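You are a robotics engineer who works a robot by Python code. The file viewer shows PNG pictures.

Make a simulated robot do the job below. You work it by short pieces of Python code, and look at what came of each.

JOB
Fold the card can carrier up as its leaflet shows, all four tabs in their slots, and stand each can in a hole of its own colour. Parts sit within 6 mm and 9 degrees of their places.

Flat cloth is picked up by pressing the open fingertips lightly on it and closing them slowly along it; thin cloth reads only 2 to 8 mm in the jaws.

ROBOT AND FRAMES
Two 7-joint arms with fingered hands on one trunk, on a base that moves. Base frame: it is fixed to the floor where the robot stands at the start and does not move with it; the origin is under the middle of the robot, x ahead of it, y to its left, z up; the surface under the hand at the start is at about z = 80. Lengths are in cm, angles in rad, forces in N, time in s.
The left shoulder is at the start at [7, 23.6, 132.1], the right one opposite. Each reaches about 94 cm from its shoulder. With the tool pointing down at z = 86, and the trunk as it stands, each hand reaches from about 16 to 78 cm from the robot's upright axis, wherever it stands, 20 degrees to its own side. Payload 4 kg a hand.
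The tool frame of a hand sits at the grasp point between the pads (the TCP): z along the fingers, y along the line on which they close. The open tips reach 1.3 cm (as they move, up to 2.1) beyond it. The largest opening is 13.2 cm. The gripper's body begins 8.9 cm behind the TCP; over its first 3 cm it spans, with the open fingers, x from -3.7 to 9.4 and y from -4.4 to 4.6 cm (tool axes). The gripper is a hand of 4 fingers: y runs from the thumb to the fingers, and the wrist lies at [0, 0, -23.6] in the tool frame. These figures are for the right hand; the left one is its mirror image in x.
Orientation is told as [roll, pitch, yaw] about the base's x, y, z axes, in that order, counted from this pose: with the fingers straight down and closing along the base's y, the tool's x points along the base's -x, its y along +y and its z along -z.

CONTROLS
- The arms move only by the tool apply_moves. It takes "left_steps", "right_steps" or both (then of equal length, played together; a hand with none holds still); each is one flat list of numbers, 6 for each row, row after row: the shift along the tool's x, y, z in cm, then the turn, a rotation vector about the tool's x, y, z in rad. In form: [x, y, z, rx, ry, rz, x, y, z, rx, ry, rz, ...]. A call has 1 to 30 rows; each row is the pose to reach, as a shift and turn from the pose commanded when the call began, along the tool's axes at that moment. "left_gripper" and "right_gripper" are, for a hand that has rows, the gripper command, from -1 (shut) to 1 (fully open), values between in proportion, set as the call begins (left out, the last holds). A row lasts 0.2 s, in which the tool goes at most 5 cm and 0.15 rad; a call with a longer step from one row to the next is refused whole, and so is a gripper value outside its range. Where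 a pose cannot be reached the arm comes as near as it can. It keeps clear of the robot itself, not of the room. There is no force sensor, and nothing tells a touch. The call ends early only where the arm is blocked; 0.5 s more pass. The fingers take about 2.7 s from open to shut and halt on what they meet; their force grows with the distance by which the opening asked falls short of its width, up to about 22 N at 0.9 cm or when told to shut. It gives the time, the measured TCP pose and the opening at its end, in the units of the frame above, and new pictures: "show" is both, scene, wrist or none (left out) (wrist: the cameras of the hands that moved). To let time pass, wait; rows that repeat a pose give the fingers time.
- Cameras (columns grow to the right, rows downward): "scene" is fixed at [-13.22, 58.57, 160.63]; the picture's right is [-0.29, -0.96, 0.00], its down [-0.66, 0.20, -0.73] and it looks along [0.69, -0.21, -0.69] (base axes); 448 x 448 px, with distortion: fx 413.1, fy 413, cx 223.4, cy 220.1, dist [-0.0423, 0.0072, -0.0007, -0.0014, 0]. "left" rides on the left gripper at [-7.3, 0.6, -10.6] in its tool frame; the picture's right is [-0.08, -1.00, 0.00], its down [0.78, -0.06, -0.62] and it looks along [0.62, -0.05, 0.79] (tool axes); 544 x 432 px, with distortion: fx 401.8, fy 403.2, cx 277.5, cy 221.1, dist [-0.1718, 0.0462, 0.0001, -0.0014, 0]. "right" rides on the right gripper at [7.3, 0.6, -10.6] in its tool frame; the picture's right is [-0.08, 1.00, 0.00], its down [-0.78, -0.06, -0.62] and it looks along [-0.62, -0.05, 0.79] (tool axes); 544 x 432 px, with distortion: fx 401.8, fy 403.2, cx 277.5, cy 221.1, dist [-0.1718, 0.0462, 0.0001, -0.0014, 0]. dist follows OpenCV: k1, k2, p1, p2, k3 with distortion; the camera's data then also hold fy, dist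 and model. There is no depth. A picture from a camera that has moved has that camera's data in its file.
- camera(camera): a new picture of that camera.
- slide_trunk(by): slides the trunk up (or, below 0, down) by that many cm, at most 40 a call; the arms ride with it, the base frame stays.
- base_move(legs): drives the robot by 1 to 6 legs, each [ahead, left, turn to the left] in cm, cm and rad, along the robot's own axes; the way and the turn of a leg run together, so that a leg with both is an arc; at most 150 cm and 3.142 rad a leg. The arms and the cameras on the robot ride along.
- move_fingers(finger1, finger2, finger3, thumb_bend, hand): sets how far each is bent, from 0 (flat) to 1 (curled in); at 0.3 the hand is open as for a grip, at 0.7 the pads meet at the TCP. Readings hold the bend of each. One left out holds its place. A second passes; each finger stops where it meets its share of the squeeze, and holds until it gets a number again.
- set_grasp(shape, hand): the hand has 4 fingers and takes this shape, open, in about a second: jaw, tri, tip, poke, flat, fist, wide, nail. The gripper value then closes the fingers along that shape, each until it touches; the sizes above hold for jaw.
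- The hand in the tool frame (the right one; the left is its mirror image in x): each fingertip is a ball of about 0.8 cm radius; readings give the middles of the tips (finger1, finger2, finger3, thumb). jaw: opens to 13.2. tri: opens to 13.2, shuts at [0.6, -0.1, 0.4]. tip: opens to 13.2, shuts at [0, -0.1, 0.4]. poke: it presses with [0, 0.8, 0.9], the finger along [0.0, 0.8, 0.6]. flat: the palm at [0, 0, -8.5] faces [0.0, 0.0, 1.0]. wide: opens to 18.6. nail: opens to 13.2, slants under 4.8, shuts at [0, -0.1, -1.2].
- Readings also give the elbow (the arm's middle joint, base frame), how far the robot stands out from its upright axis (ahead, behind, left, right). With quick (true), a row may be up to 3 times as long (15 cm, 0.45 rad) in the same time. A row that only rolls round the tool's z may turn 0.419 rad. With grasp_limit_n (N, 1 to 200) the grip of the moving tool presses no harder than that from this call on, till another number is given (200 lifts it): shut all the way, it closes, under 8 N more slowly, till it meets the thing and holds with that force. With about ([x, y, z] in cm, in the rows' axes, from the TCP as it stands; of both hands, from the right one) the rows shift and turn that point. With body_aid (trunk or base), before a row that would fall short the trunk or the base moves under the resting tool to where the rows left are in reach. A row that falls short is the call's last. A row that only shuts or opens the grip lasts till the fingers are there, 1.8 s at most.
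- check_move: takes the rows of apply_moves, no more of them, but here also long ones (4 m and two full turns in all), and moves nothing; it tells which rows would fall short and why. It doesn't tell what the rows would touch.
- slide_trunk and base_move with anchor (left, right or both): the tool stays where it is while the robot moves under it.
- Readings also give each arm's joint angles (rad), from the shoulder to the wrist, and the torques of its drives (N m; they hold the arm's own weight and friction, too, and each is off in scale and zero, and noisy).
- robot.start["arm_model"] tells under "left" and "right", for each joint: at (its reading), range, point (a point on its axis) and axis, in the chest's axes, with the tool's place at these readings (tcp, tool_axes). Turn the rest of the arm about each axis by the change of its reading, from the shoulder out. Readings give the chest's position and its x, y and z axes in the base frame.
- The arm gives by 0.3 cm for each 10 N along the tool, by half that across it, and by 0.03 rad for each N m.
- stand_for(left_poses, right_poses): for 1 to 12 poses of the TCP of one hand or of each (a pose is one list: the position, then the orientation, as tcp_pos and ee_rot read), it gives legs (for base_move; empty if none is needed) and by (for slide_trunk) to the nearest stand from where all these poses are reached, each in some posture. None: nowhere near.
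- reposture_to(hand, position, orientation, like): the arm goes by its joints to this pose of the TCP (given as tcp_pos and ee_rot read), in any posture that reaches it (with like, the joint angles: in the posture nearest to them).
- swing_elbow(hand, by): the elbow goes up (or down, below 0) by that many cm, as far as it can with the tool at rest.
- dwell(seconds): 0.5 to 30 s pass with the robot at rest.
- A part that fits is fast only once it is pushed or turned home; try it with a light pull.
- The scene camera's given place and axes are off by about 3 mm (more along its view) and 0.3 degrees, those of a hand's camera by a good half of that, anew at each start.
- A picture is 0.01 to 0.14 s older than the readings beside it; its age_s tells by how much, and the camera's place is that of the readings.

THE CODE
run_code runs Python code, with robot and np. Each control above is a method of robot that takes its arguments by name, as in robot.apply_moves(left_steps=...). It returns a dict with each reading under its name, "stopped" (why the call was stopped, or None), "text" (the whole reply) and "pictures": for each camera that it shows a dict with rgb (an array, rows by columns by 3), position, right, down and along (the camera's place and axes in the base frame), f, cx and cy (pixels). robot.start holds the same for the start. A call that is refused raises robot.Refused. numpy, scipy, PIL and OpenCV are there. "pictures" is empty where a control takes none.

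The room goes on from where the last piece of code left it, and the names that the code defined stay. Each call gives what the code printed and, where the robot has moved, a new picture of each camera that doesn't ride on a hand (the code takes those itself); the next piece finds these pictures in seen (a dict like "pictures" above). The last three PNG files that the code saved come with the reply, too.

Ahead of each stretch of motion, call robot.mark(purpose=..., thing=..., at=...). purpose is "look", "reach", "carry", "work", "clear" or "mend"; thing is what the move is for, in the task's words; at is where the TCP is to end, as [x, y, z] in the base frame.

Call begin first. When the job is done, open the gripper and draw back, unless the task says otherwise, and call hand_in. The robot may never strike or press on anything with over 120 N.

Request:
begin()

```text
The code runs in /workdir/runs/start0.
time_s: 0.0
left_tcp_pos: [47.41, 28.4, 112.64]
left_ee_rot: [0.0, 0.0, 0.001]
left_grip_width: 13.18
left_shape: jaw
left_bend: [0.3, 0.3, 0.3, 0.3]
left_fingertips: [[-2.22, 7.38, 0.49], [0.08, 7.43, 0.54], [2.34, 7.35, 0.5], [0.08, -7.65, 0.37]]
left_joint angles: [-0.532, 2.499, 0.508, 2.063, -0.951, 0.541, -1.984]
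left_joint torques: [13.99, 5.45, 5.93, -4.49, 0.07, 0.01, 0.05]
left_elbow: [23.81, 42.91, 155.47]
right_tcp_pos: [52.75, -18.83, 102.51]
right_ee_rot: [0.001, 0.003, -0.001]
right_grip_width: 13.18
right_shape: jaw
right_bend: [0.3, 0.3, 0.3, 0.3]
right_fingertips: [[2.35, 7.34, 0.53], [-0.04, 7.36, 0.51], [-2.36, 7.33, 0.49], [-0.01, -7.59, 0.42]]
right_joint angles: [1.751, 0.648, -1.761, 1.778, -1.461, 0.12, 1.124]
right_joint torques: [19.97, 1.11, 9.17, 0.12, 0.08, 0.3, 0.01]
right_elbow: [36.26, -41.87, 136.83]
trunk travel left (down, up): [-80.0, 14.0]
robot x, y, heading: [0.22, -0.02, -0.002]
stands out: [57.9, 28.8, 51.3, 49.3]
chest position: [0.55, 0.05, 132.12]
chest axes: [[1.0, 0.0, -0.0036], [0.0, 1.0, -0.0003], [0.0036, 0.0003, 1.0]]
at 0 s; pictures: scene
```

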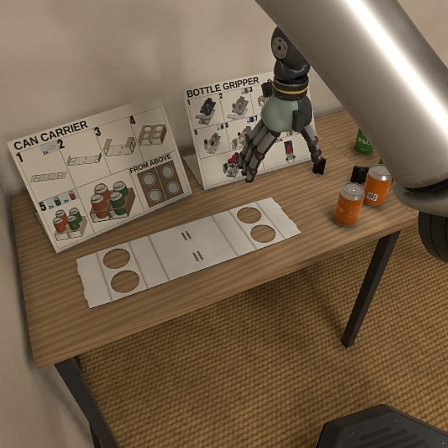

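```python
from PIL import Image
import cv2, json
print(robot.start.keys())
for k,v in robot.start.items():
    if k not in('pictures','text'): print(k, v)
pics={}
for c in ['scene','left','right']:
    r=robot.camera(camera=c)
    p=r['pictures'][c]
    pics[c]=p
    print(c,{k:v for k,v in p.items() if k!='rgb'})
    im=Image.fromarray(p['rgb'])
    im.resize((im.width*2,im.height*2),Image.LANCZOS).save(f'{c}0.png')
```

```text
dict_keys(['stopped', 'text', 'time_s', 'left_tcp_pos', 'left_ee_rot', 'left_grip_width', 'left_shape', 'left_bend', 'left_fingertips', 'left_joint angles', 'left_joint torques', 'left_elbow', 'right_tcp_pos', 'right_ee_rot', 'right_grip_width', 'right_shape', 'right_bend', 'right_fingertips', 'right_joint angles', 'right_joint torques', 'right_elbow', 'trunk travel left (down, up)', 'robot x, y, heading', 'stands out', 'chest position', 'chest axes', 'pictures', 'arm_model'])
stopped None
time_s 0.0
left_tcp_pos [47.41, 28.4, 112.64]
left_ee_rot [0.0, 0.0, 0.001]
left_grip_width 13.18
left_shape jaw
left_bend [0.3, 0.3, 0.3, 0.3]
left_fingertips [[-2.22, 7.38, 0.49], [0.08, 7.43, 0.54], [2.34, 7.35, 0.5], [0.08, -7.65, 0.37]]
left_joint angles [-0.532, 2.499, 0.508, 2.063, -0.951, 0.541, -1.984]
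left_joint torques [13.99, 5.45, 5.93, -4.49, 0.07, 0.01, 0.05]
left_elbow [23.81, 42.91, 155.47]
right_tcp_pos [52.75, -18.83, 102.51]
right_ee_rot [0.001, 0.003, -0.001]
right_grip_width 13.18
right_shape jaw
right_bend [0.3, 0.3, 0.3, 0.3]
right_fingertips [[2.35, 7.34, 0.53], [-0.04, 7.36, 0.51], [-2.36, 7.33, 0.49], [-0.01, -7.59, 0.42]]
right_joint angles [1.751, 0.648, -1.761, 1.778, -1.461, 0.12, 1.124]
right_joint torques [19.97, 1.11, 9.17, 0.12, 0.08, 0.3, 0.01]
right_elbow [36.26, -41.87, 136.83]
trunk travel left (down, up) [-80.0, 14.0]
robot x, y, heading [0.22, -0.02, -0.002]
stands out [57.9, 28.8, 51.3, 49.3]
chest position [0.55, 0.05, 132.12]
chest axes [[1.0, 0.0, -0.0036], [0.0, 1.0, -0.0003], [0.0036, 0.0003, 1.0]]
arm_model {'left': {'at': [-0.53198, 2.49931, 0.50737, 2.06315, -0.95173, 0.54088, -1.98392], 'range': [[-1.15192, 2.96706], [-0.40143, 2.56563], [-2.56563, 2.56563], [0.03491, 2.51327], [-1.46608, 1.46608], [-2.00713, 2.00713], [-3.00197, 3.00197]], 'point': [[6.53, 16.19, 0.06], [6.53, 23.52, 0.06], [10.74, 29.76, 7.26], [23.38, 43.1, 23.49], [42.75, 26.65, 11.29], [46.49, 28.27, 4.58], [46.53, 28.27, -0.92]], 'axis': [[0.0, -1.0, -0.0003], [0.8636, 0.0001, -0.5041], [-0.4037, -0.5989, -0.6916], [0.1556, 0.7, -0.697], [-0.7819, -0.3439, -0.52], [-0.4014, 0.9159, -0.0023], [-0.0063, -0.0003, 1.0]], 'slides': [False, False, False, False, False, False, False], 'tcp': [46.64, 28.28, -19.05], 'tool_axes': [[-1.0, 0.0, -0.0063], [0.0, 1.0, 0.0003], [0.0063, 0.0003, -1.0]]}, 'right': {'at': [1.75074, 0.64734, -1.76086, 1.77797, -1.46154, 0.1213, 1.12417], 'range': [[-1.15192, 2.96706], [-0.40143, 2.56563], [-2.56563, 2.56563], [0.03491, 2.51327], [-1.46608, 1.46608], [-2.00713, 2.00713], [-3.00197, 3.00197]], 'point': [[6.53, -16.26, 0.05], [6.53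, -23.58, 0.05], [14.7, -29.87, 1.56], [35.71, -42.08, 4.85], [50.91, -18.47, 2.29], [51.81, -18.88, -5.5], [51.84, -18.88, -11.0]], 'axis': [[0.0, -1.0, -0.0003], [0.1825, 0.0003, -0.9832], [0.7843, -0.6032, 0.1454], [-0.0671, 0.1505, 0.9863], [0.8944, -0.4291, 0.1263], [0.4323, 0.9017, 0.0025], [0.0059, -0.0001, -1.0]], 'slides': [False, False, False, False, False, False, False], 'tcp': [51.95, -18.89, -29.13], 'tool_axes': [[-1.0, 0.0003, -0.0059], [0.0003, 1.0, -0.0001], [0.0059, -0.0001, -1.0]]}}
scene {'position': array([-13.22,  58.57, 160.63]), 'right': array([-0.2874, -0.9578,  0.    ]), 'down': array([-0.6593,  0.1979, -0.7254]), 'along': array([ 0.6948, -0.2085, -0.6883]), 'f': 413.1, 'cx': 223.4, 'cy': 220.1, 'fy': 413.0, 'dist': array([-0.0423,  0.0072, -0.0007, -0.0014,  0.    ]), 'model': 'radial', 'age_s': 0.054}
left {'position': array([ 54.75,  28.87, 123.05]), 'right': array([ 7.650e-02, -9.971e-01, -6.000e-04]), 'down': array([-0.7842, -0.0605,  0.6175]), 'along': array([-0.6157, -0.0468, -0.7865]), 'f': 401.8, 'cx': 277.5, 'cy': 221.1, 'fy': 403.2, 'dist': array([-1.718e-01,  4.620e-02,  1.000e-04, -1.400e-03,  0.000e+00]), 'model': 'radial', 'age_s': 0.031}
right {'position': array([ 45.34, -18.24, 113.14]), 'right': array([0.0782, 0.997 , 0.0015]), 'down': array([ 0.7859, -0.0625,  0.6152]), 'along': array([ 0.6135, -0.0469, -0.7883]), 'f': 401.8, 'cx': 277.5, 'cy': 221.1, 'fy': 403.2, 'dist': array([-1.718e-01,  4.620e-02,  1.000e-04, -1.400e-03,  0.000e+00]), 'model': 'radial', 'age_s': 0.034}
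at 0 s; pictures: scene0.png, left0.png, right0.png
```

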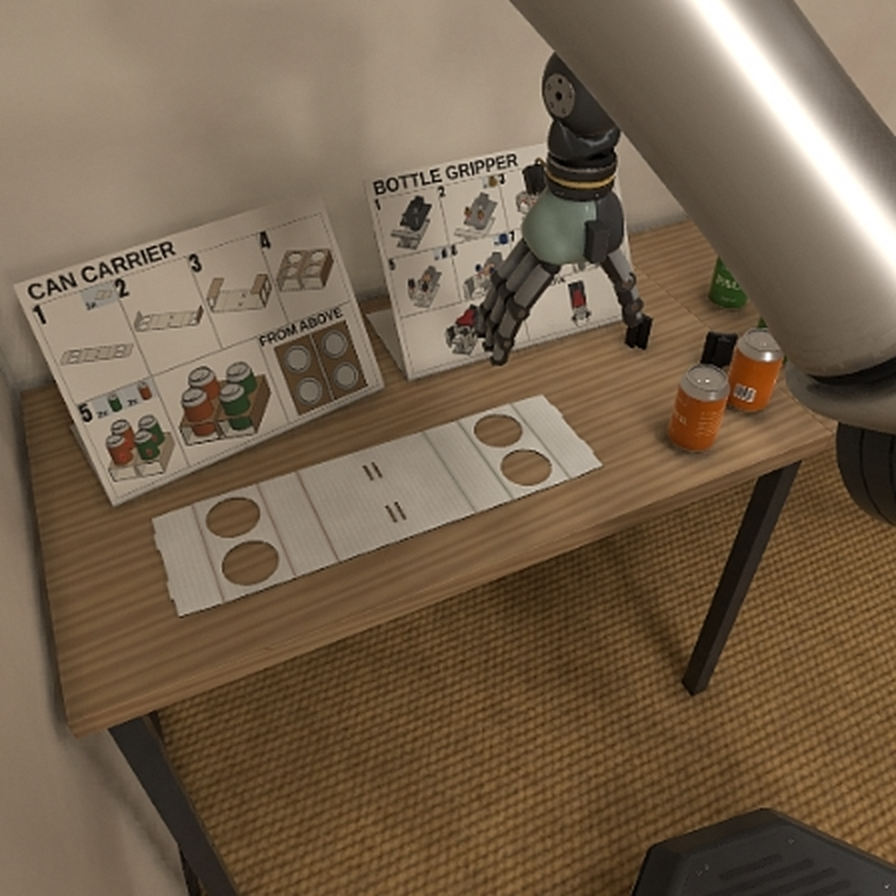

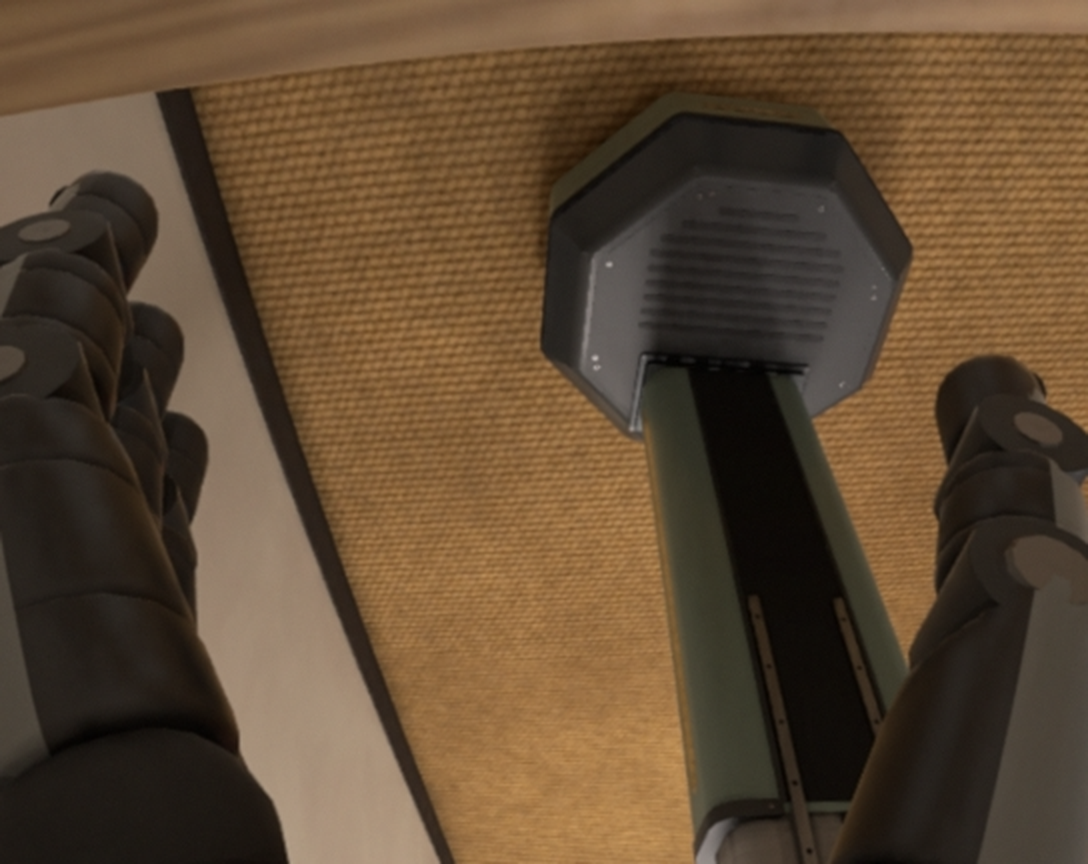

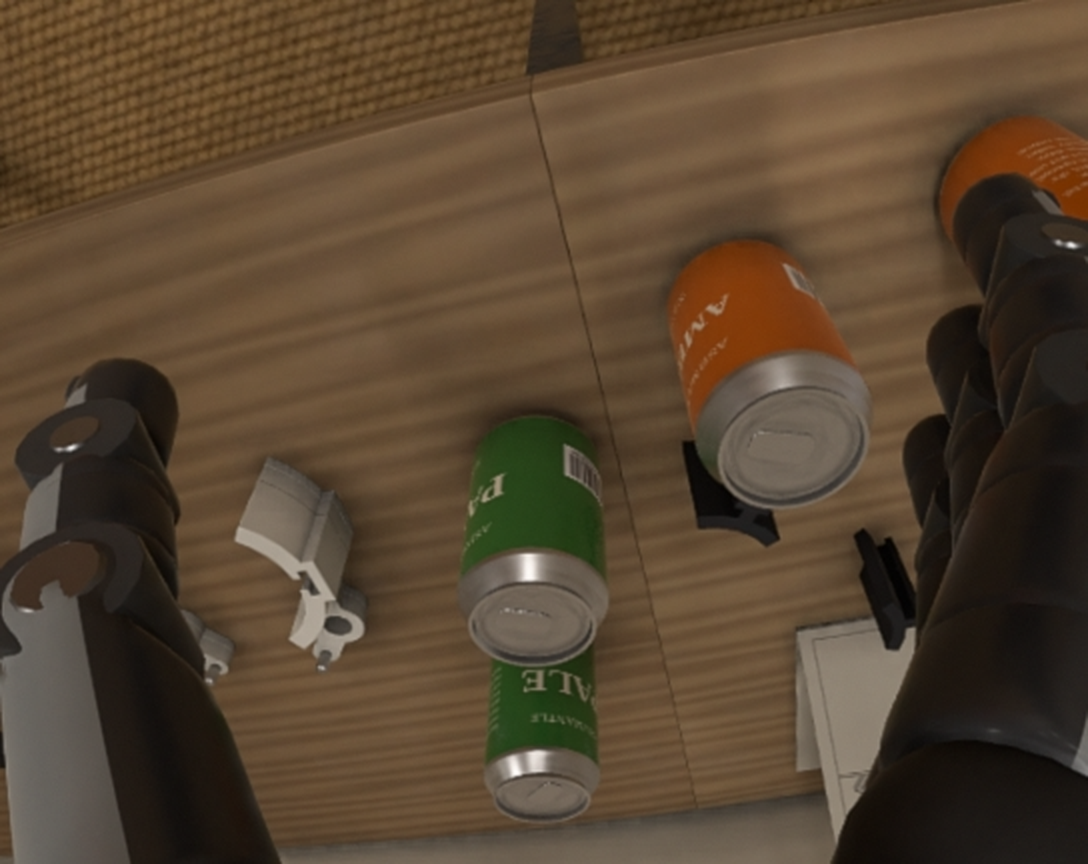

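```python
from scipy.spatial.transform import Rotation as Rot
def grab(c,n=1):
    acc=None
    for i in range(n):
        p=robot.camera(camera=c)['pictures'][c]
        acc=p['rgb'].astype(float) if acc is None else acc+p['rgb']
    p=dict(p); p['rgb']=np.clip(acc/n+0.5,0,255).astype(np.uint8)
    return p
def crop(p,box,s,name,grid=False):
    im=Image.fromarray(p['rgb']).crop(box)
    im=im.resize((int(im.width*s),int(im.height*s)),Image.BICUBIC)
    im.save(name); return im
def Kd(p): return np.array([[p['f'],0,p['cx']],[0,p['fy'],p['cy']],[0,0,1]]),np.array(p['dist'])
def Rc(p): return np.array([p['right'],p['down'],p['along']])
def ray(p,uv):
    K,d=Kd(p)
    n=cv2.undistortPointsIter(np.array(uv,float).reshape(-1,1,2),K,d,None,None,(3,50,1e-9)).reshape(-1,2)
    return np.c_[n,np.ones(len(n))]@Rc(p)
def onz(p,uv,z):
    r=ray(p,uv); t=(z-p['position'][2])/r[:,2]
    return p['position']+r*t[:,None]
def proj(p,X):
    X=np.array(X,float).reshape(-1,3)
    K,d=Kd(p)
    c=(X-p['position'])@Rc(p).T
    return cv2.projectPoints(c,np.zeros(3),np.zeros(3),K,d)[0].reshape(-1,2)
S0=grab('scene',8)
crop(S0,(0,90,200,260),6,'a.png')
crop(S0,(65,185,315,320),5,'b.png')
np.set_printoptions(precision=2,suppress=True,linewidth=150)
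print(onz(S0,[(76,259),(89,307),(301,232),(273,198),(37,366),(12,195),(348,222),(374,202),(364,149)],80))
```

```text
[[ 65.1   74.92  80.  ]
 [ 48.96  72.61  80.  ]
 [ 57.45  15.02  80.  ]
 [ 73.13  17.07  80.  ]
 [ 36.96  84.05  80.  ]
 [ 97.4   92.86  80.  ]
 [ 57.25   0.53  80.  ]
 [ 62.73 -11.32  80.  ]
 [ 88.59 -23.29  80.  ]]
at 0 s; pictures: a.png, b.png
```

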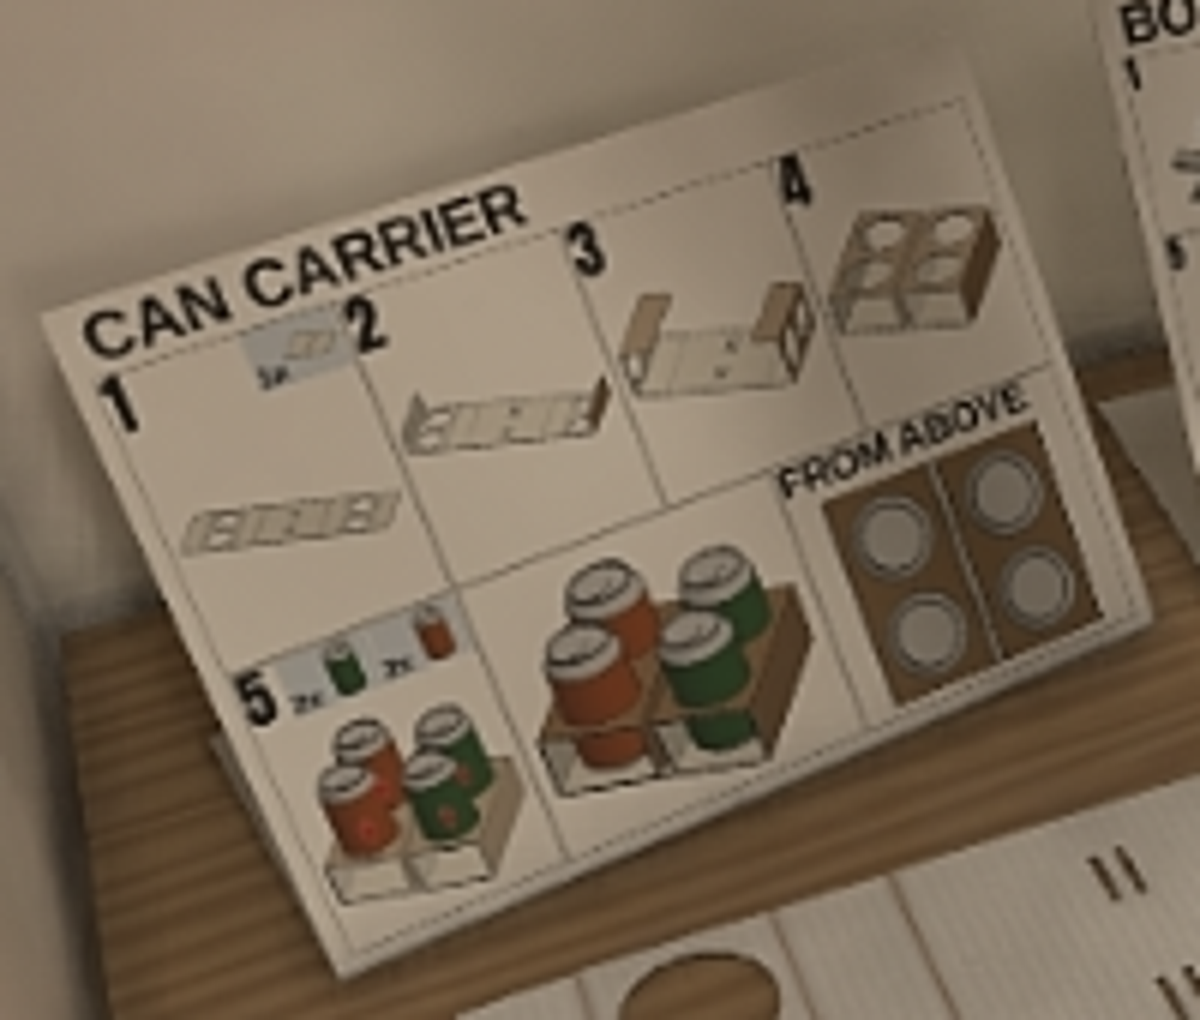

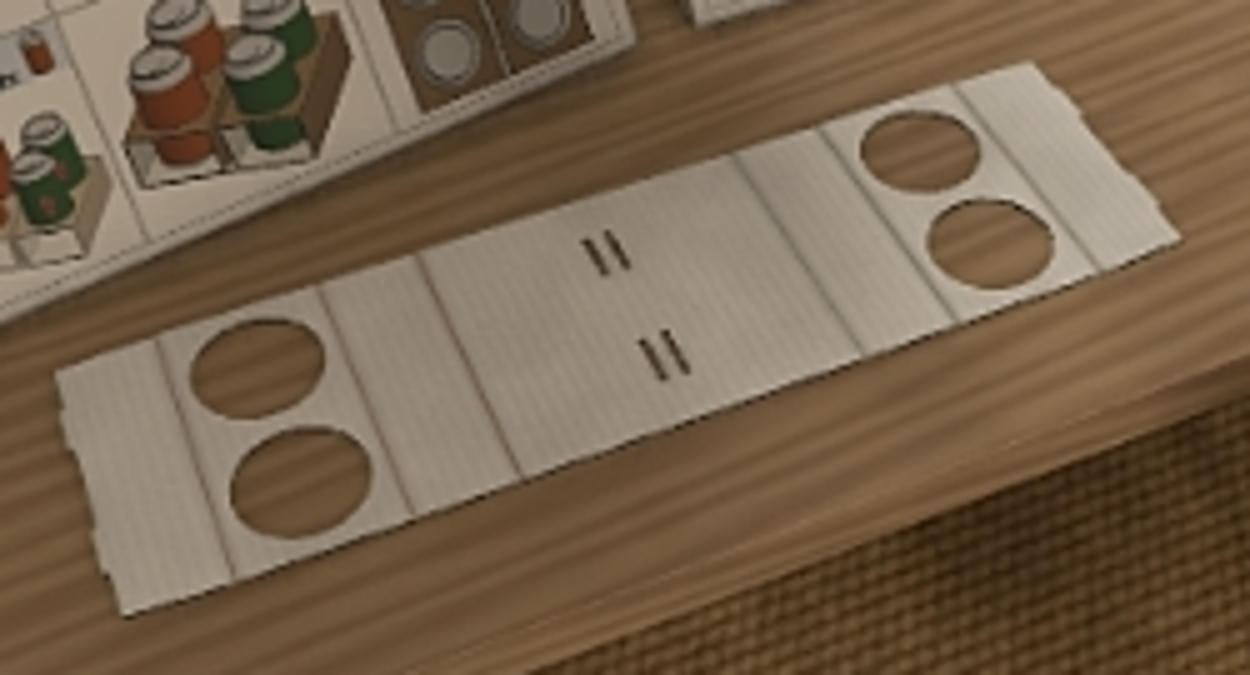

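```python
from PIL import ImageDraw
def ortho(p,z,xr,yr,s,name=None,grid=5):
    # image: right = -y, up = +x
    W=int((yr[1]-yr[0])*s);H=int((xr[1]-xr[0])*s)
    u,v=np.meshgrid(np.arange(W),np.arange(H))
    X=np.stack([xr[1]-v/s,yr[1]-u/s,np.full(u.shape,z,float)],-1).reshape(-1,3)
    c=(X-p['position'])@Rc(p).T
    x=c[:,0]/c[:,2];y=c[:,1]/c[:,2];r2=x*x+y*y
    k1,k2,p1,p2,k3=p['dist']
    f=1+k1*r2+k2*r2*r2
    xd=x*f+2*p1*x*y+p2*(r2+2*x*x);yd=y*f+p1*(r2+2*y*y)+2*p2*x*y
    mx=(xd*p['f']+p['cx']);my=(yd*p['fy']+p['cy'])
    bad=(c[:,2]<=0)|(r2>1.5); mx[bad]=-10
    im=cv2.remap(p['rgb'],mx.reshape(H,W).astype(np.float32),my.reshape(H,W).astype(np.float32),cv2.INTER_CUBIC)
    if name:
        I=Image.fromarray(im);d=ImageDraw.Draw(I)
        if grid:
            for gx in np.arange(np.ceil(xr[0]/grid)*grid,xr[1],grid):
                for gy in np.arange(np.ceil(yr[0]/grid)*grid,yr[1],grid):
                    a,b=(yr[1]-gy)*s,(xr[1]-gx)*s
                    d.line([a-3,b,a+3,b],fill=(0,255,255));d.line([a,b-3,a,b+3],fill=(0,255,255))
                d.text((2,(xr[1]-gx)*s),f'{gx:g}',fill=(255,255,0))
            for gy in np.arange(np.ceil(yr[0]/grid)*grid,yr[1],grid):
                d.text(((yr[1]-gy)*s,2),f'{gy:g}',fill=(255,255,0))
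        I.save(name)
    return im
ortho(S0,80.1,(35,90),(5,85),16,'a.png');
ortho(S0,80,(20,120),(-40,100),8,'b.png',10);
crop(S0,(0,130,200,260),6,'c.png')
```

```text
at 0 s; pictures: a.png, b.png, c.png
```

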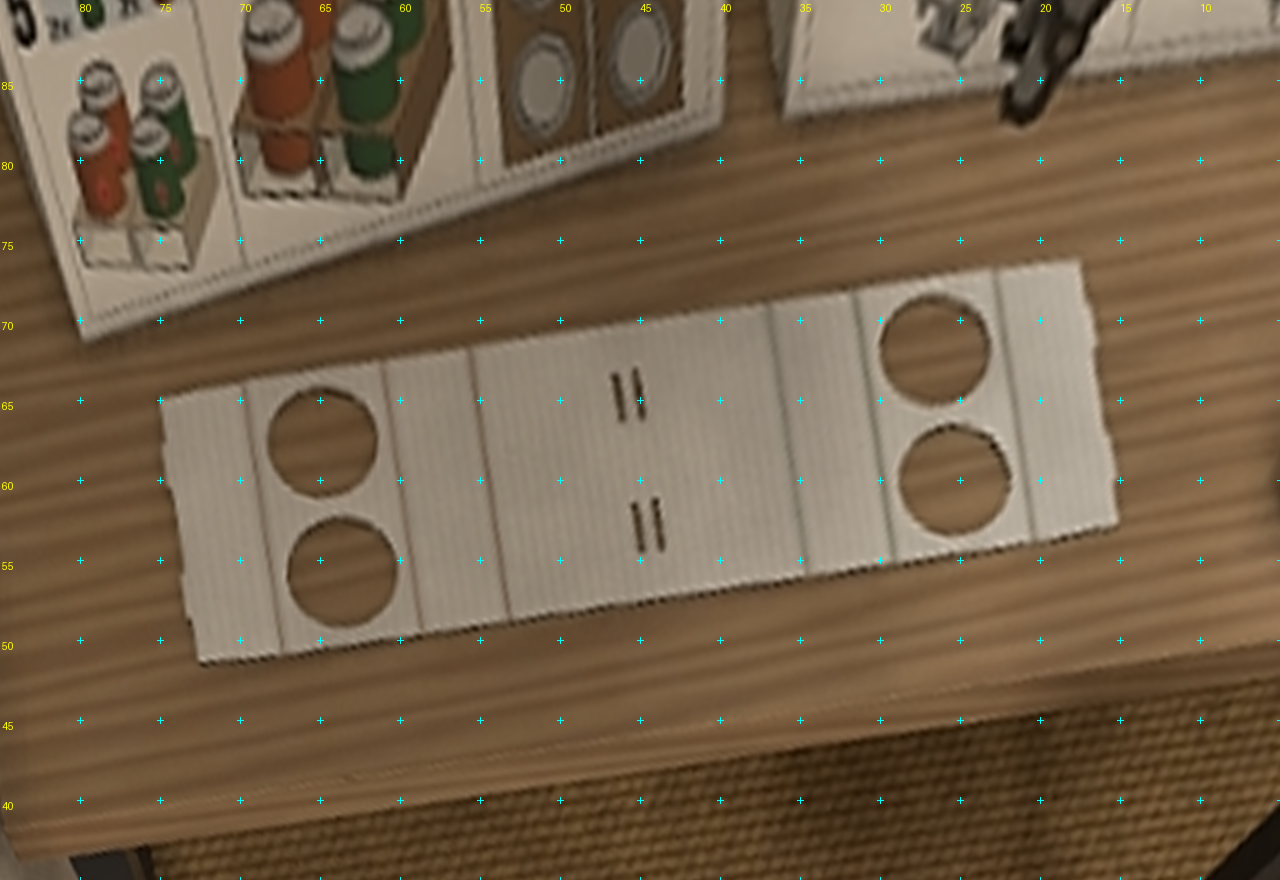

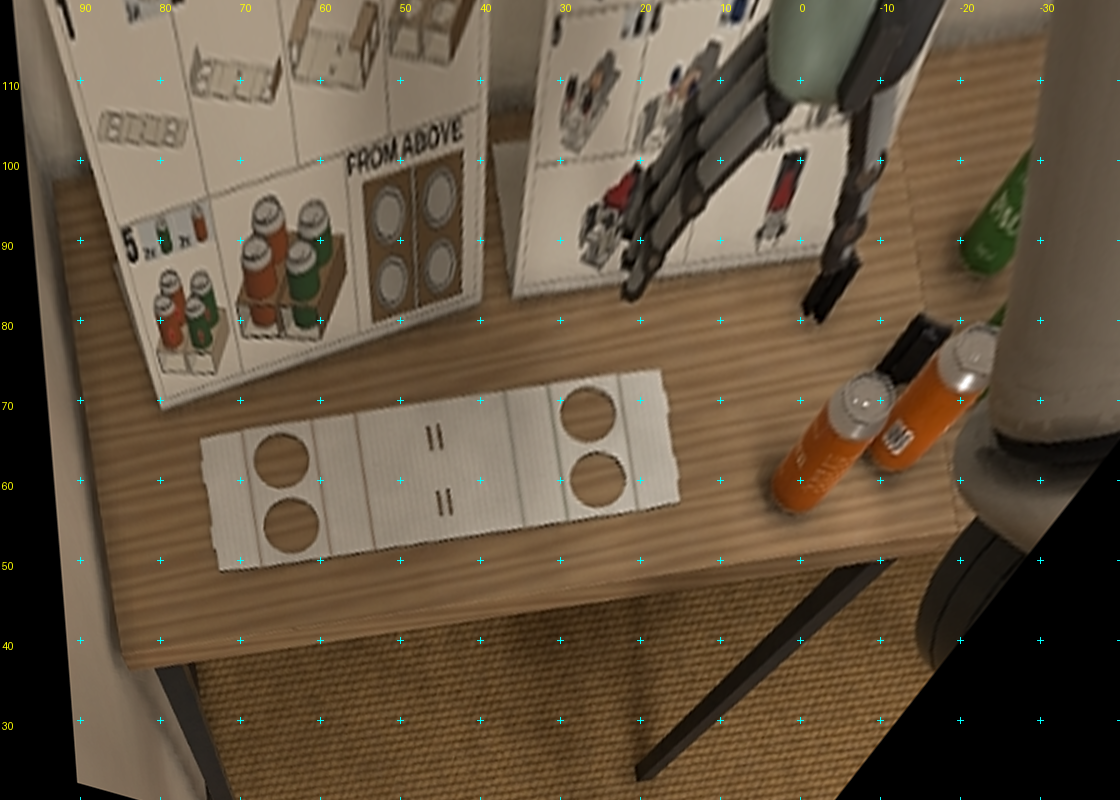

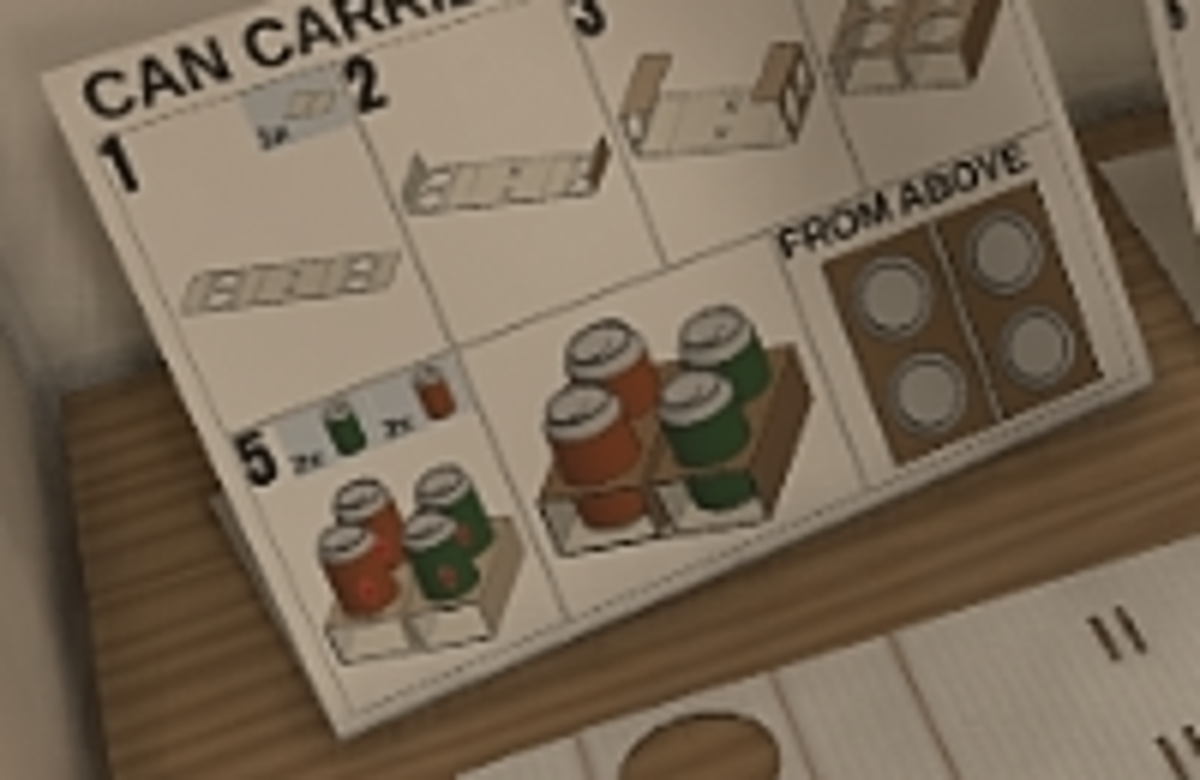

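```python
L0=grab('left',4);R0=grab('right',4)
print('baseboard floor',onz(L0,[(96,46),(135,170),(185,320),(225,430)],0))
print('baseboard top z=8',onz(L0,[(79,47),(128,185),(178,320),(219,430)],8))
print('base outline z=25',onz(L0,[(340,56),(418,66),(454,124),(272,172),(276,100)],22))
print('table edge scene',onz(S0,[(37,361),(200,296),(390,224)],80))
print('table edge right',onz(R0,[(0,125),(265,47),(540,2)],80))
ortho(R0,80,(40,120),(-60,20),11,'a.png',10);
ortho(R0,91.5,(40,100),(-45,10),14,'b.png',5);
crop(S0,(300,100,420,240),7,'c.png')
```

```text
baseboard floor [[  21.77   81.97    0.  ]
 [ -22.18   74.74    0.  ]
 [-106.79   62.33    0.  ]
 [-233.32   44.4    -0.  ]]
baseboard top z=8 [[  23.56   83.73    8.  ]
 [ -23.44   75.11    8.  ]
 [ -96.64   63.45    8.  ]
 [-215.12   47.42    8.  ]]
base outline z=25 [[ 28.63  11.33  22.  ]
 [ 28.37  -9.07  22.  ]
 [ 13.72 -23.73  22.  ]
 [ -6.33  25.85  22.  ]
 [ 15.71  26.31  22.  ]]
table edge scene [[ 38.13  84.07  80.  ]
 [ 44.63  47.02  80.  ]
 [ 53.06 -10.57  80.  ]]
table edge right [[ 57.49 -45.63  80.  ]
 [ 53.45 -19.82  80.  ]
 [ 50.58   2.64  80.  ]]
at 0 s; pictures: a.png, b.png, c.png
```

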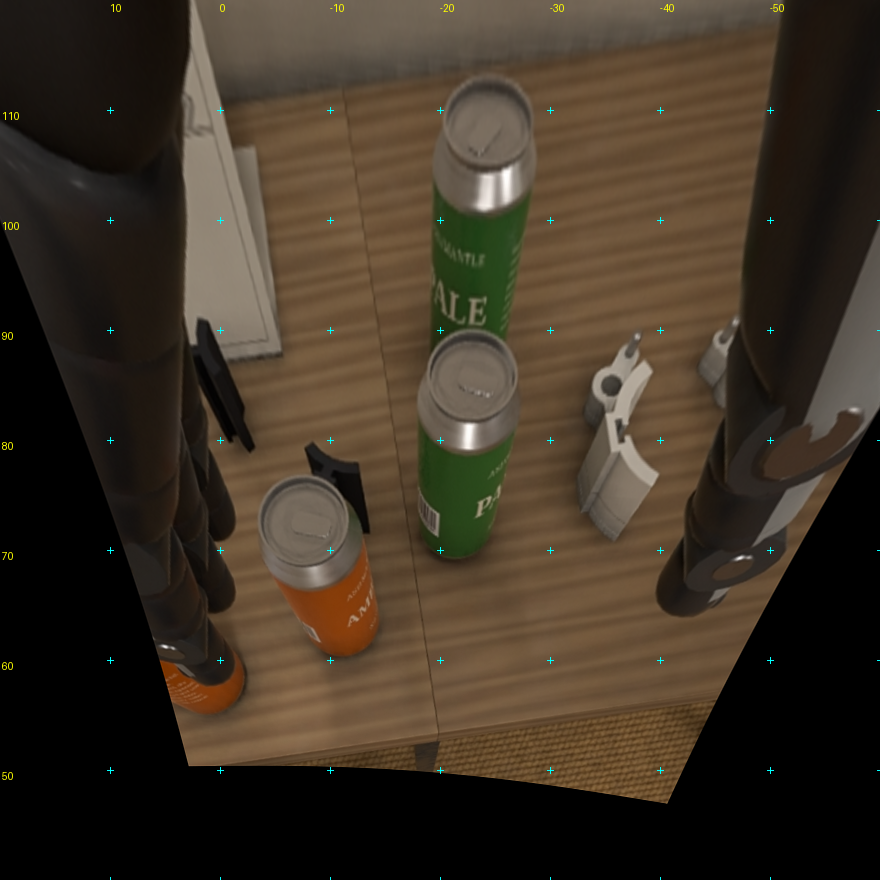

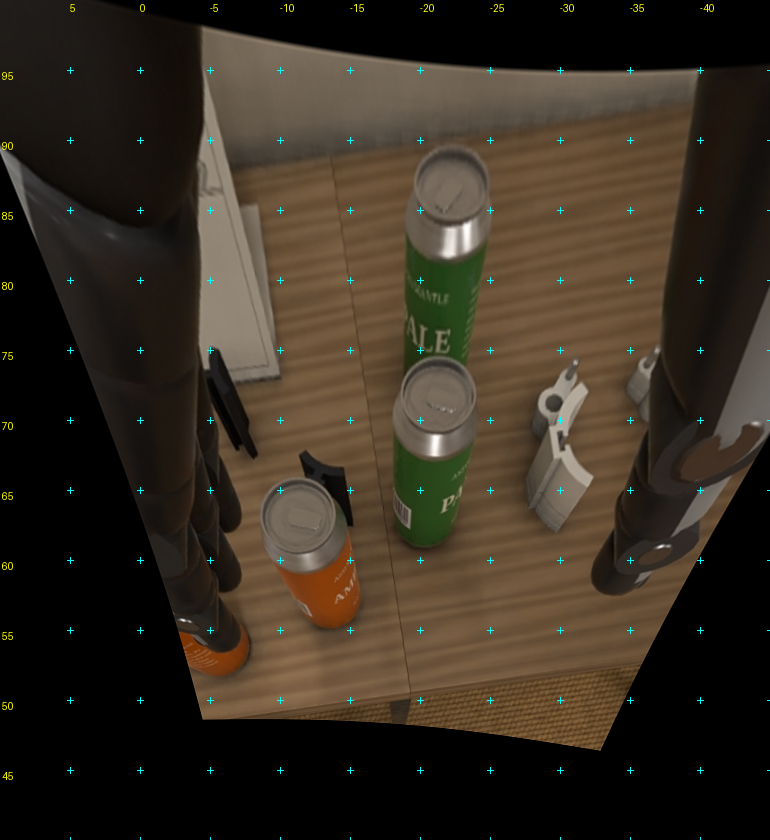

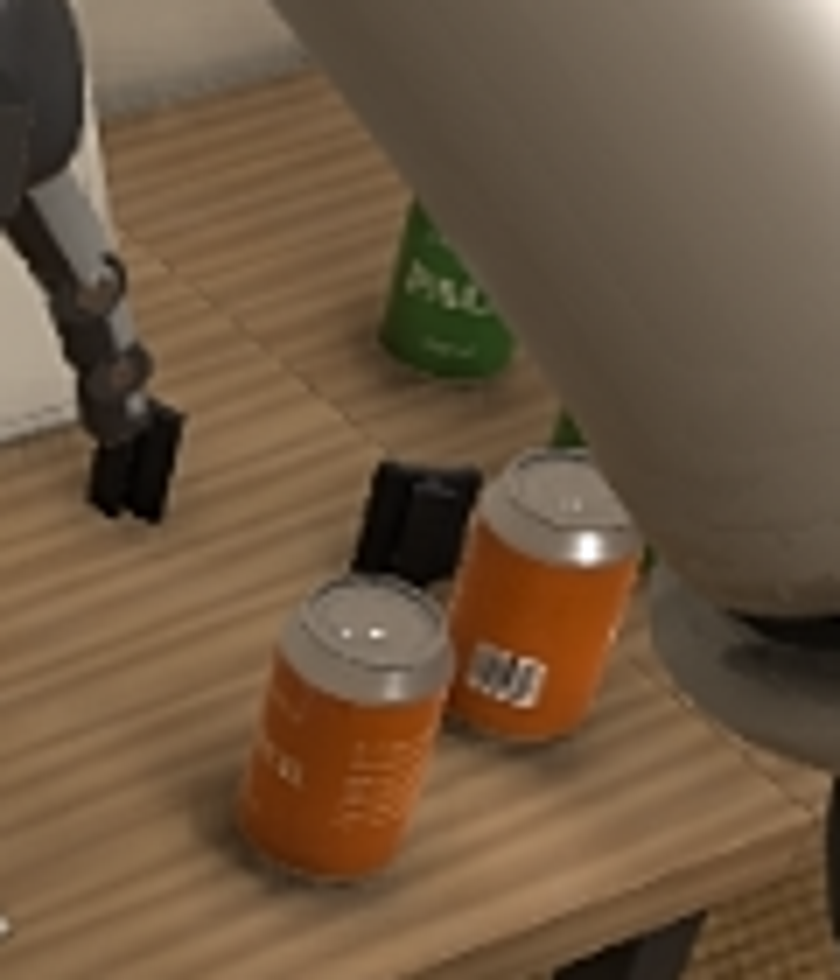

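```python
AM=robot.start['arm_model']
def fk(h,q,chest=None,allp=False):
    m=AM[h];R=np.eye(3);t=np.zeros(3);pts=[]
    for i in range(7):
        a=np.array(m['axis'][i]);a=a/np.linalg.norm(a);p=np.array(m['point'][i])
        pts.append(R@p+t)
        Ri=Rot.from_rotvec(a*(q[i]-m['at'][i])).as_matrix()
        t=R@(p-Ri@p)+t;R=R@Ri
    P=R@np.array(m['tcp'])+t;O=R@np.array(m['tool_axes']).T
    if chest is not None:
        cp,cR=chest;P=cR@P+cp;O=cR@O;pts=[cR@x+cp for x in pts]
    return (P,O,np.array(pts)) if allp else (P,O)
R00=np.diag([-1.,1,-1])
def e2R(e): return Rot.from_euler('xyz',e).as_matrix()@R00
def R2e(R): return Rot.from_matrix(R@R00.T).as_euler('xyz')
# card frame from picture (ortho 16 px/cm)
px=lambda a,b:np.array([90-b/16,85-a/16])
cor=np.array([px(160,398),px(198,664),px(1119,524),px(1079,259)])
C0=cor.mean(0);d=(cor[2]+cor[3]-cor[0]-cor[1])/2;print(C0,np.linalg.norm(d),np.arctan2(d[0],-d[1]))
TH=np.arctan2(d[0],-d[1])
def setcard(c,th,z=80.0):
    global CC,CR
    CC=np.array([c[0],c[1],z]);CR=np.array([[np.sin(th),np.cos(th),0],[-np.cos(th),np.sin(th),0],[0,0,1]])
setcard(C0,TH)
W=lambda p:np.array(p,float)@CR.T+CC
Cf=lambda P:(np.array(P,float)-CC)@CR
for n,pt in dict(cL=[(245,385),(283,654)],bL=[(383,361),(422,634)],aL=[(470,348),(511,622)],aR=[(768,304),(808,576)],bR=[(856,289),(895,563)],cR=[(996,269),(1035,542)],holes=[(323,442),(342,571),(935,350),(955,481)],slots=[(615,373),(622,421),(636,369),(643,419),(634,502),(642,551),(655,499),(662,550)]).items():
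    print(n,Cf(np.array([list(px(*q))+[80] for q in pt]))[:,:2].tolist().__repr__()[:0],np.round(Cf(np.array([list(px(*q))+[80] for q in pt]))[:,:2],2).tolist())
print('wall',Cf([[23.56,83.7,0],[-23.4,75.1,0],[21.8,82,0]]),'edge',Cf([[38.13,84.07,80],[44.63,47,80],[53.45,-19.8,80]]))
print('robot',Cf([0.22,0,0]),'cans',Cf([[58.7,.8,80],[63.5,-11.3,80],[72.2,-21.3,80],[86.7,-22.3,80]]))
print('leaflet',Cf([[68.8,79.7,80],[82.3,40,80],[82.6,36,80],[87.6,-5.5,80]]))
ch=(np.array(robot.start['chest position']),np.array(robot.start['chest axes']).T)
for h in('left','right'): print(fk(h,robot.start[h+'_joint angles'],ch,True))
```

```text
[61.17 45.06] 58.157257514109965 0.15048412220290636
cL  [[-23.63, 8.4], [-23.8, -8.58]]
bL  [[-14.88, 8.59], [-15.03, -8.64]]
aL  [[-9.38, 8.58], [-9.42, -8.73]]
aR  [[9.44, 8.51], [9.37, -8.67]]
bR  [[15.02, 8.61], [14.87, -8.69]]
cR  [[23.86, 8.53], [23.71, -8.7]]
holes  [[-19.35, 4.15], [-19.38, -4.0], [19.33, 4.1], [19.34, -4.18]]
slots  [[-0.66, 5.68], [-0.67, 2.65], [0.68, 5.73], [0.64, 2.57], [-0.69, -2.47], [-0.66, -5.57], [0.63, -2.48], [0.59, -5.7]]
wall [[-43.84 -31.39 -80.  ]
 [-42.38 -79.11 -80.  ]
 [-42.42 -33.39 -80.  ]] edge [[-42.02 -16.93   0.  ]
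 [ -4.4  -16.06   0.  ]
 [ 62.97 -17.36   0.  ]]
robot [ 35.42 -67.02 -80.  ] cans [[43.39 -9.08  0.  ]
 [56.07 -6.15  0.  ]
 [67.27  0.95  0.  ]
 [70.43 15.14  0.  ]]
leaflet [[-33.1   12.73   0.  ]
 [  8.17  20.13   0.  ]
 [ 12.17  19.83   0.  ]
 [ 53.95  18.55   0.  ]]
(array([ 47.14,  28.28, 112.91]), array([[-1.,  0.,  0.],
       [ 0.,  1., -0.],
       [-0., -0., -1.]]), array([[  7.08,  16.24, 132.15],
       [  7.08,  23.57, 132.15],
       [ 11.32,  29.81, 139.33],
       [ 24.01,  43.16, 155.51],
       [ 43.34,  26.7 , 143.26],
       [ 47.06,  28.31, 136.54],
       [ 47.09,  28.3 , 131.04]]))
(array([ 52.44, -18.88, 102.82]), array([[-1.,  0.,  0.],
       [ 0.,  1., -0.],
       [-0., -0., -1.]]), array([[  7.08, -16.21, 132.15],
       [  7.08, -23.53, 132.15],
       [ 15.25, -29.83, 133.64],
       [ 36.26, -42.05, 136.86],
       [ 51.47, -18.45, 134.24],
       [ 52.35, -18.86, 126.45],
       [ 52.36, -18.86, 120.95]]))
at 0 s; pictures: none, as the robot has not moved
```

```python
def enh(p,box,s,name,g=0.6):
    a=(255*(p['rgb']/255.)**g).astype(np.uint8)
    im=Image.fromarray(a).crop(box);im=im.resize((int(im.width*s),int(im.height*s)),Image.BICUBIC);im.save(name);return im
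enh(R0,(0,150,160,432),4,'a.png')
enh(L0,(0,60,160,432),3,'b.png')
enh(S0,(230,20,340,190),6,'c.png')
# tool-frame ortho of thumb plane
def toolcam(h):
    s=1 if h=='right' else -1
    return np.array([7.3*s,0.6,-10.6])
rs=robot.start
Rr=e2R(rs['right_ee_rot']);Pr=np.array(rs['right_tcp_pos'])
def onplane(p,uv,P0,n):
    r=ray(p,uv);t=((np.array(P0)-p['position'])@n)/(r@n);return p['position']+r*t[:,None]
X=onplane(R0,[(37,217),(28,287),(38,192),(62,180),(88,205)],Pr+Rr@[0.9,0,0],Rr[:,0]);print((X-Pr)@Rr)
X=onplane(R0,[(37,217),(28,287),(38,192),(62,180),(88,205)],Pr+Rr@[0.,0,0],Rr[:,0]);print((X-Pr)@Rr)
print(proj(R0,Pr+np.array(rs['right_fingertips'])@Rr.T))
```

```text
[[ 0.9  -7.39 -1.31]
 [ 0.9  -6.14 -4.29]
 [ 0.9  -8.12  0.17]
 [ 0.9  -7.49  0.83]
 [ 0.9  -5.8  -0.86]]
[[-0.   -8.48 -0.03]
 [-0.   -7.06 -3.42]
 [-0.   -9.31  1.65]
 [-0.   -8.6   2.4 ]
 [ 0.   -6.67  0.48]]
[[506.59 114.41]
 [490.97 179.72]
 [475.82 232.34]
 [ 64.38 207.97]]
at 0 s; pictures: a.png, b.png, c.png
```

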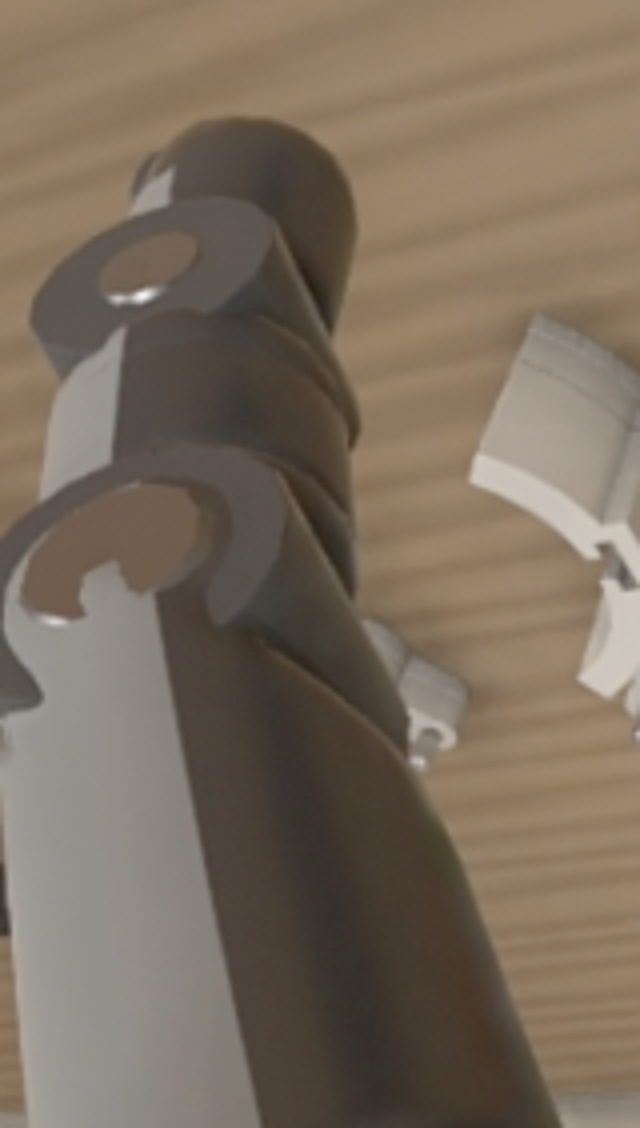

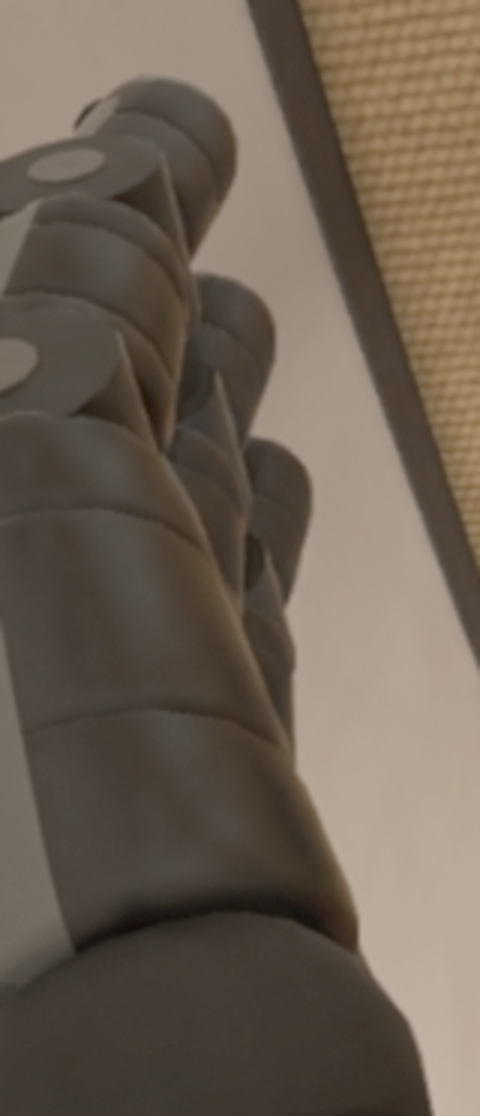

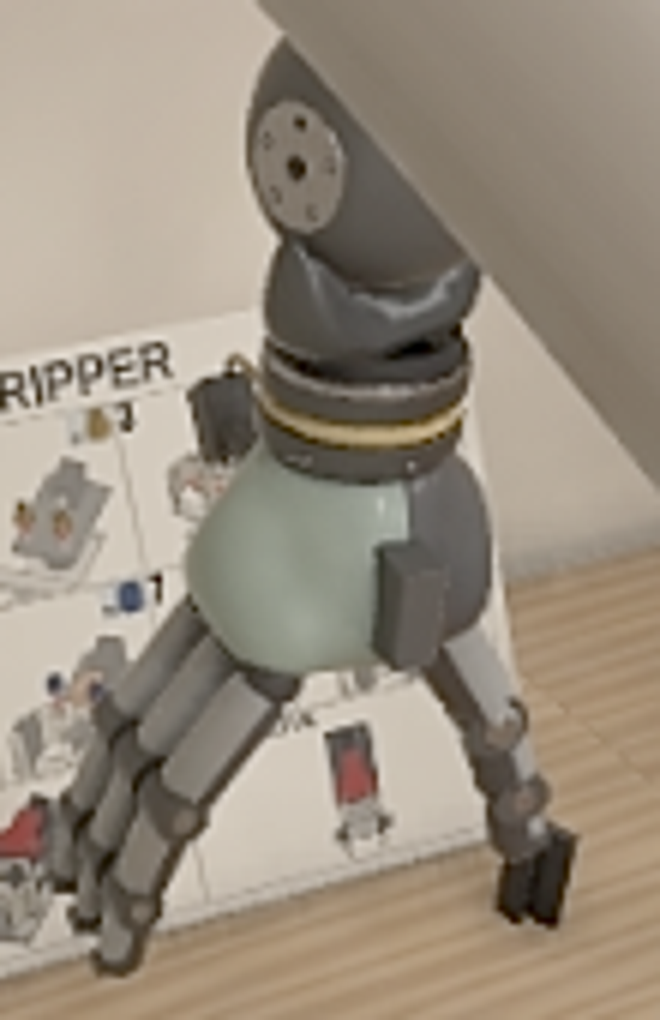

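```python
ST=dict(robot.start)
def upd(r):
    global ST
    ST.update({k:v for k,v in r.items() if k not in('pictures',)})
    if r.get('stopped'): print('STOPPED',r['stopped'])
    return r
def leg_to(xy,th):
    x,y,h=ST['robot x, y, heading'];d=np.array(xy[:2])-[x,y]
    b=np.array([np.cos(h)*d[0]+np.sin(h)*d[1],-np.sin(h)*d[0]+np.cos(h)*d[1]]);a=th-h
    if abs(a)>1e-4:
        V=np.array([[np.sin(a),-(1-np.cos(a))],[1-np.cos(a),np.sin(a)]])/a;b=np.linalg.solve(V,b)
    return [float(b[0]),float(b[1]),float(a)]
tg=W([15,-46,0]);lg=leg_to(tg,TH);print(tg,lg)
robot.mark(purpose='reach',thing='card can carrier',at=W([33.8,6.5,22.5]).tolist())
r=upd(robot.base_move(legs=[lg]));print(r['text'])
R1=grab('right',3);L1=grab('left',3)
crop(R1,(0,0,544,432),2,'a.png');crop(L1,(0,0,544,432),2,'b.png')
```

```text
[17.94 23.34 80.  ] [19.422881869568126, 21.998418677813284, 0.15248412220290636]
time_s: 2.6
left_tcp_pos: [60.05, 59.2, 112.58]
left_ee_rot: [-0.001, 0.001, 0.16]
left_grip_width: 13.18
left_shape: jaw
left_bend: [0.3, 0.3, 0.3, 0.3]
left_fingertips: [[-2.22, 7.38, 0.49], [0.08, 7.43, 0.54], [2.34, 7.35, 0.5], [0.08, -7.65, 0.37]]
left_joint angles: [-0.532, 2.499, 0.508, 2.063, -0.951, 0.543, -1.983]
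left_joint torques: [14.07, 5.34, 6.01, -4.33, -0.07, -0.08, 0.06]
left_elbow: [34.42, 69.99, 155.52]
right_tcp_pos: [72.42, 13.38, 102.5]
right_ee_rot: [-0.002, 0.002, 0.159]
right_grip_width: 13.18
right_shape: jaw
right_bend: [0.3, 0.3, 0.3, 0.3]
right_fingertips: [[2.35, 7.34, 0.53], [-0.04, 7.36, 0.51], [-2.36, 7.33, 0.49], [-0.01, -7.59, 0.42]]
right_joint angles: [1.751, 0.648, -1.761, 1.778, -1.463, 0.122, 1.124]
right_joint torques: [20.24, 1.47, 9.29, 0.11, -0.07, 0.12, -0.01]
right_elbow: [59.83, -12.14, 136.99]
trunk travel left (down, up): [-80.0, 14.0]
robot x, y, heading: [17.43, 23.53, 0.161]
stands out: [57.9, 28.8, 51.4, 49.3]
chest position: [18.1, 23.66, 132.11]
chest axes: [[0.9875, 0.1577, -0.0039], [-0.1577, 0.9875, -0.0007], [0.0037, 0.0013, 1.0]]
at 3 s; pictures: scene, a.png, b.png
```

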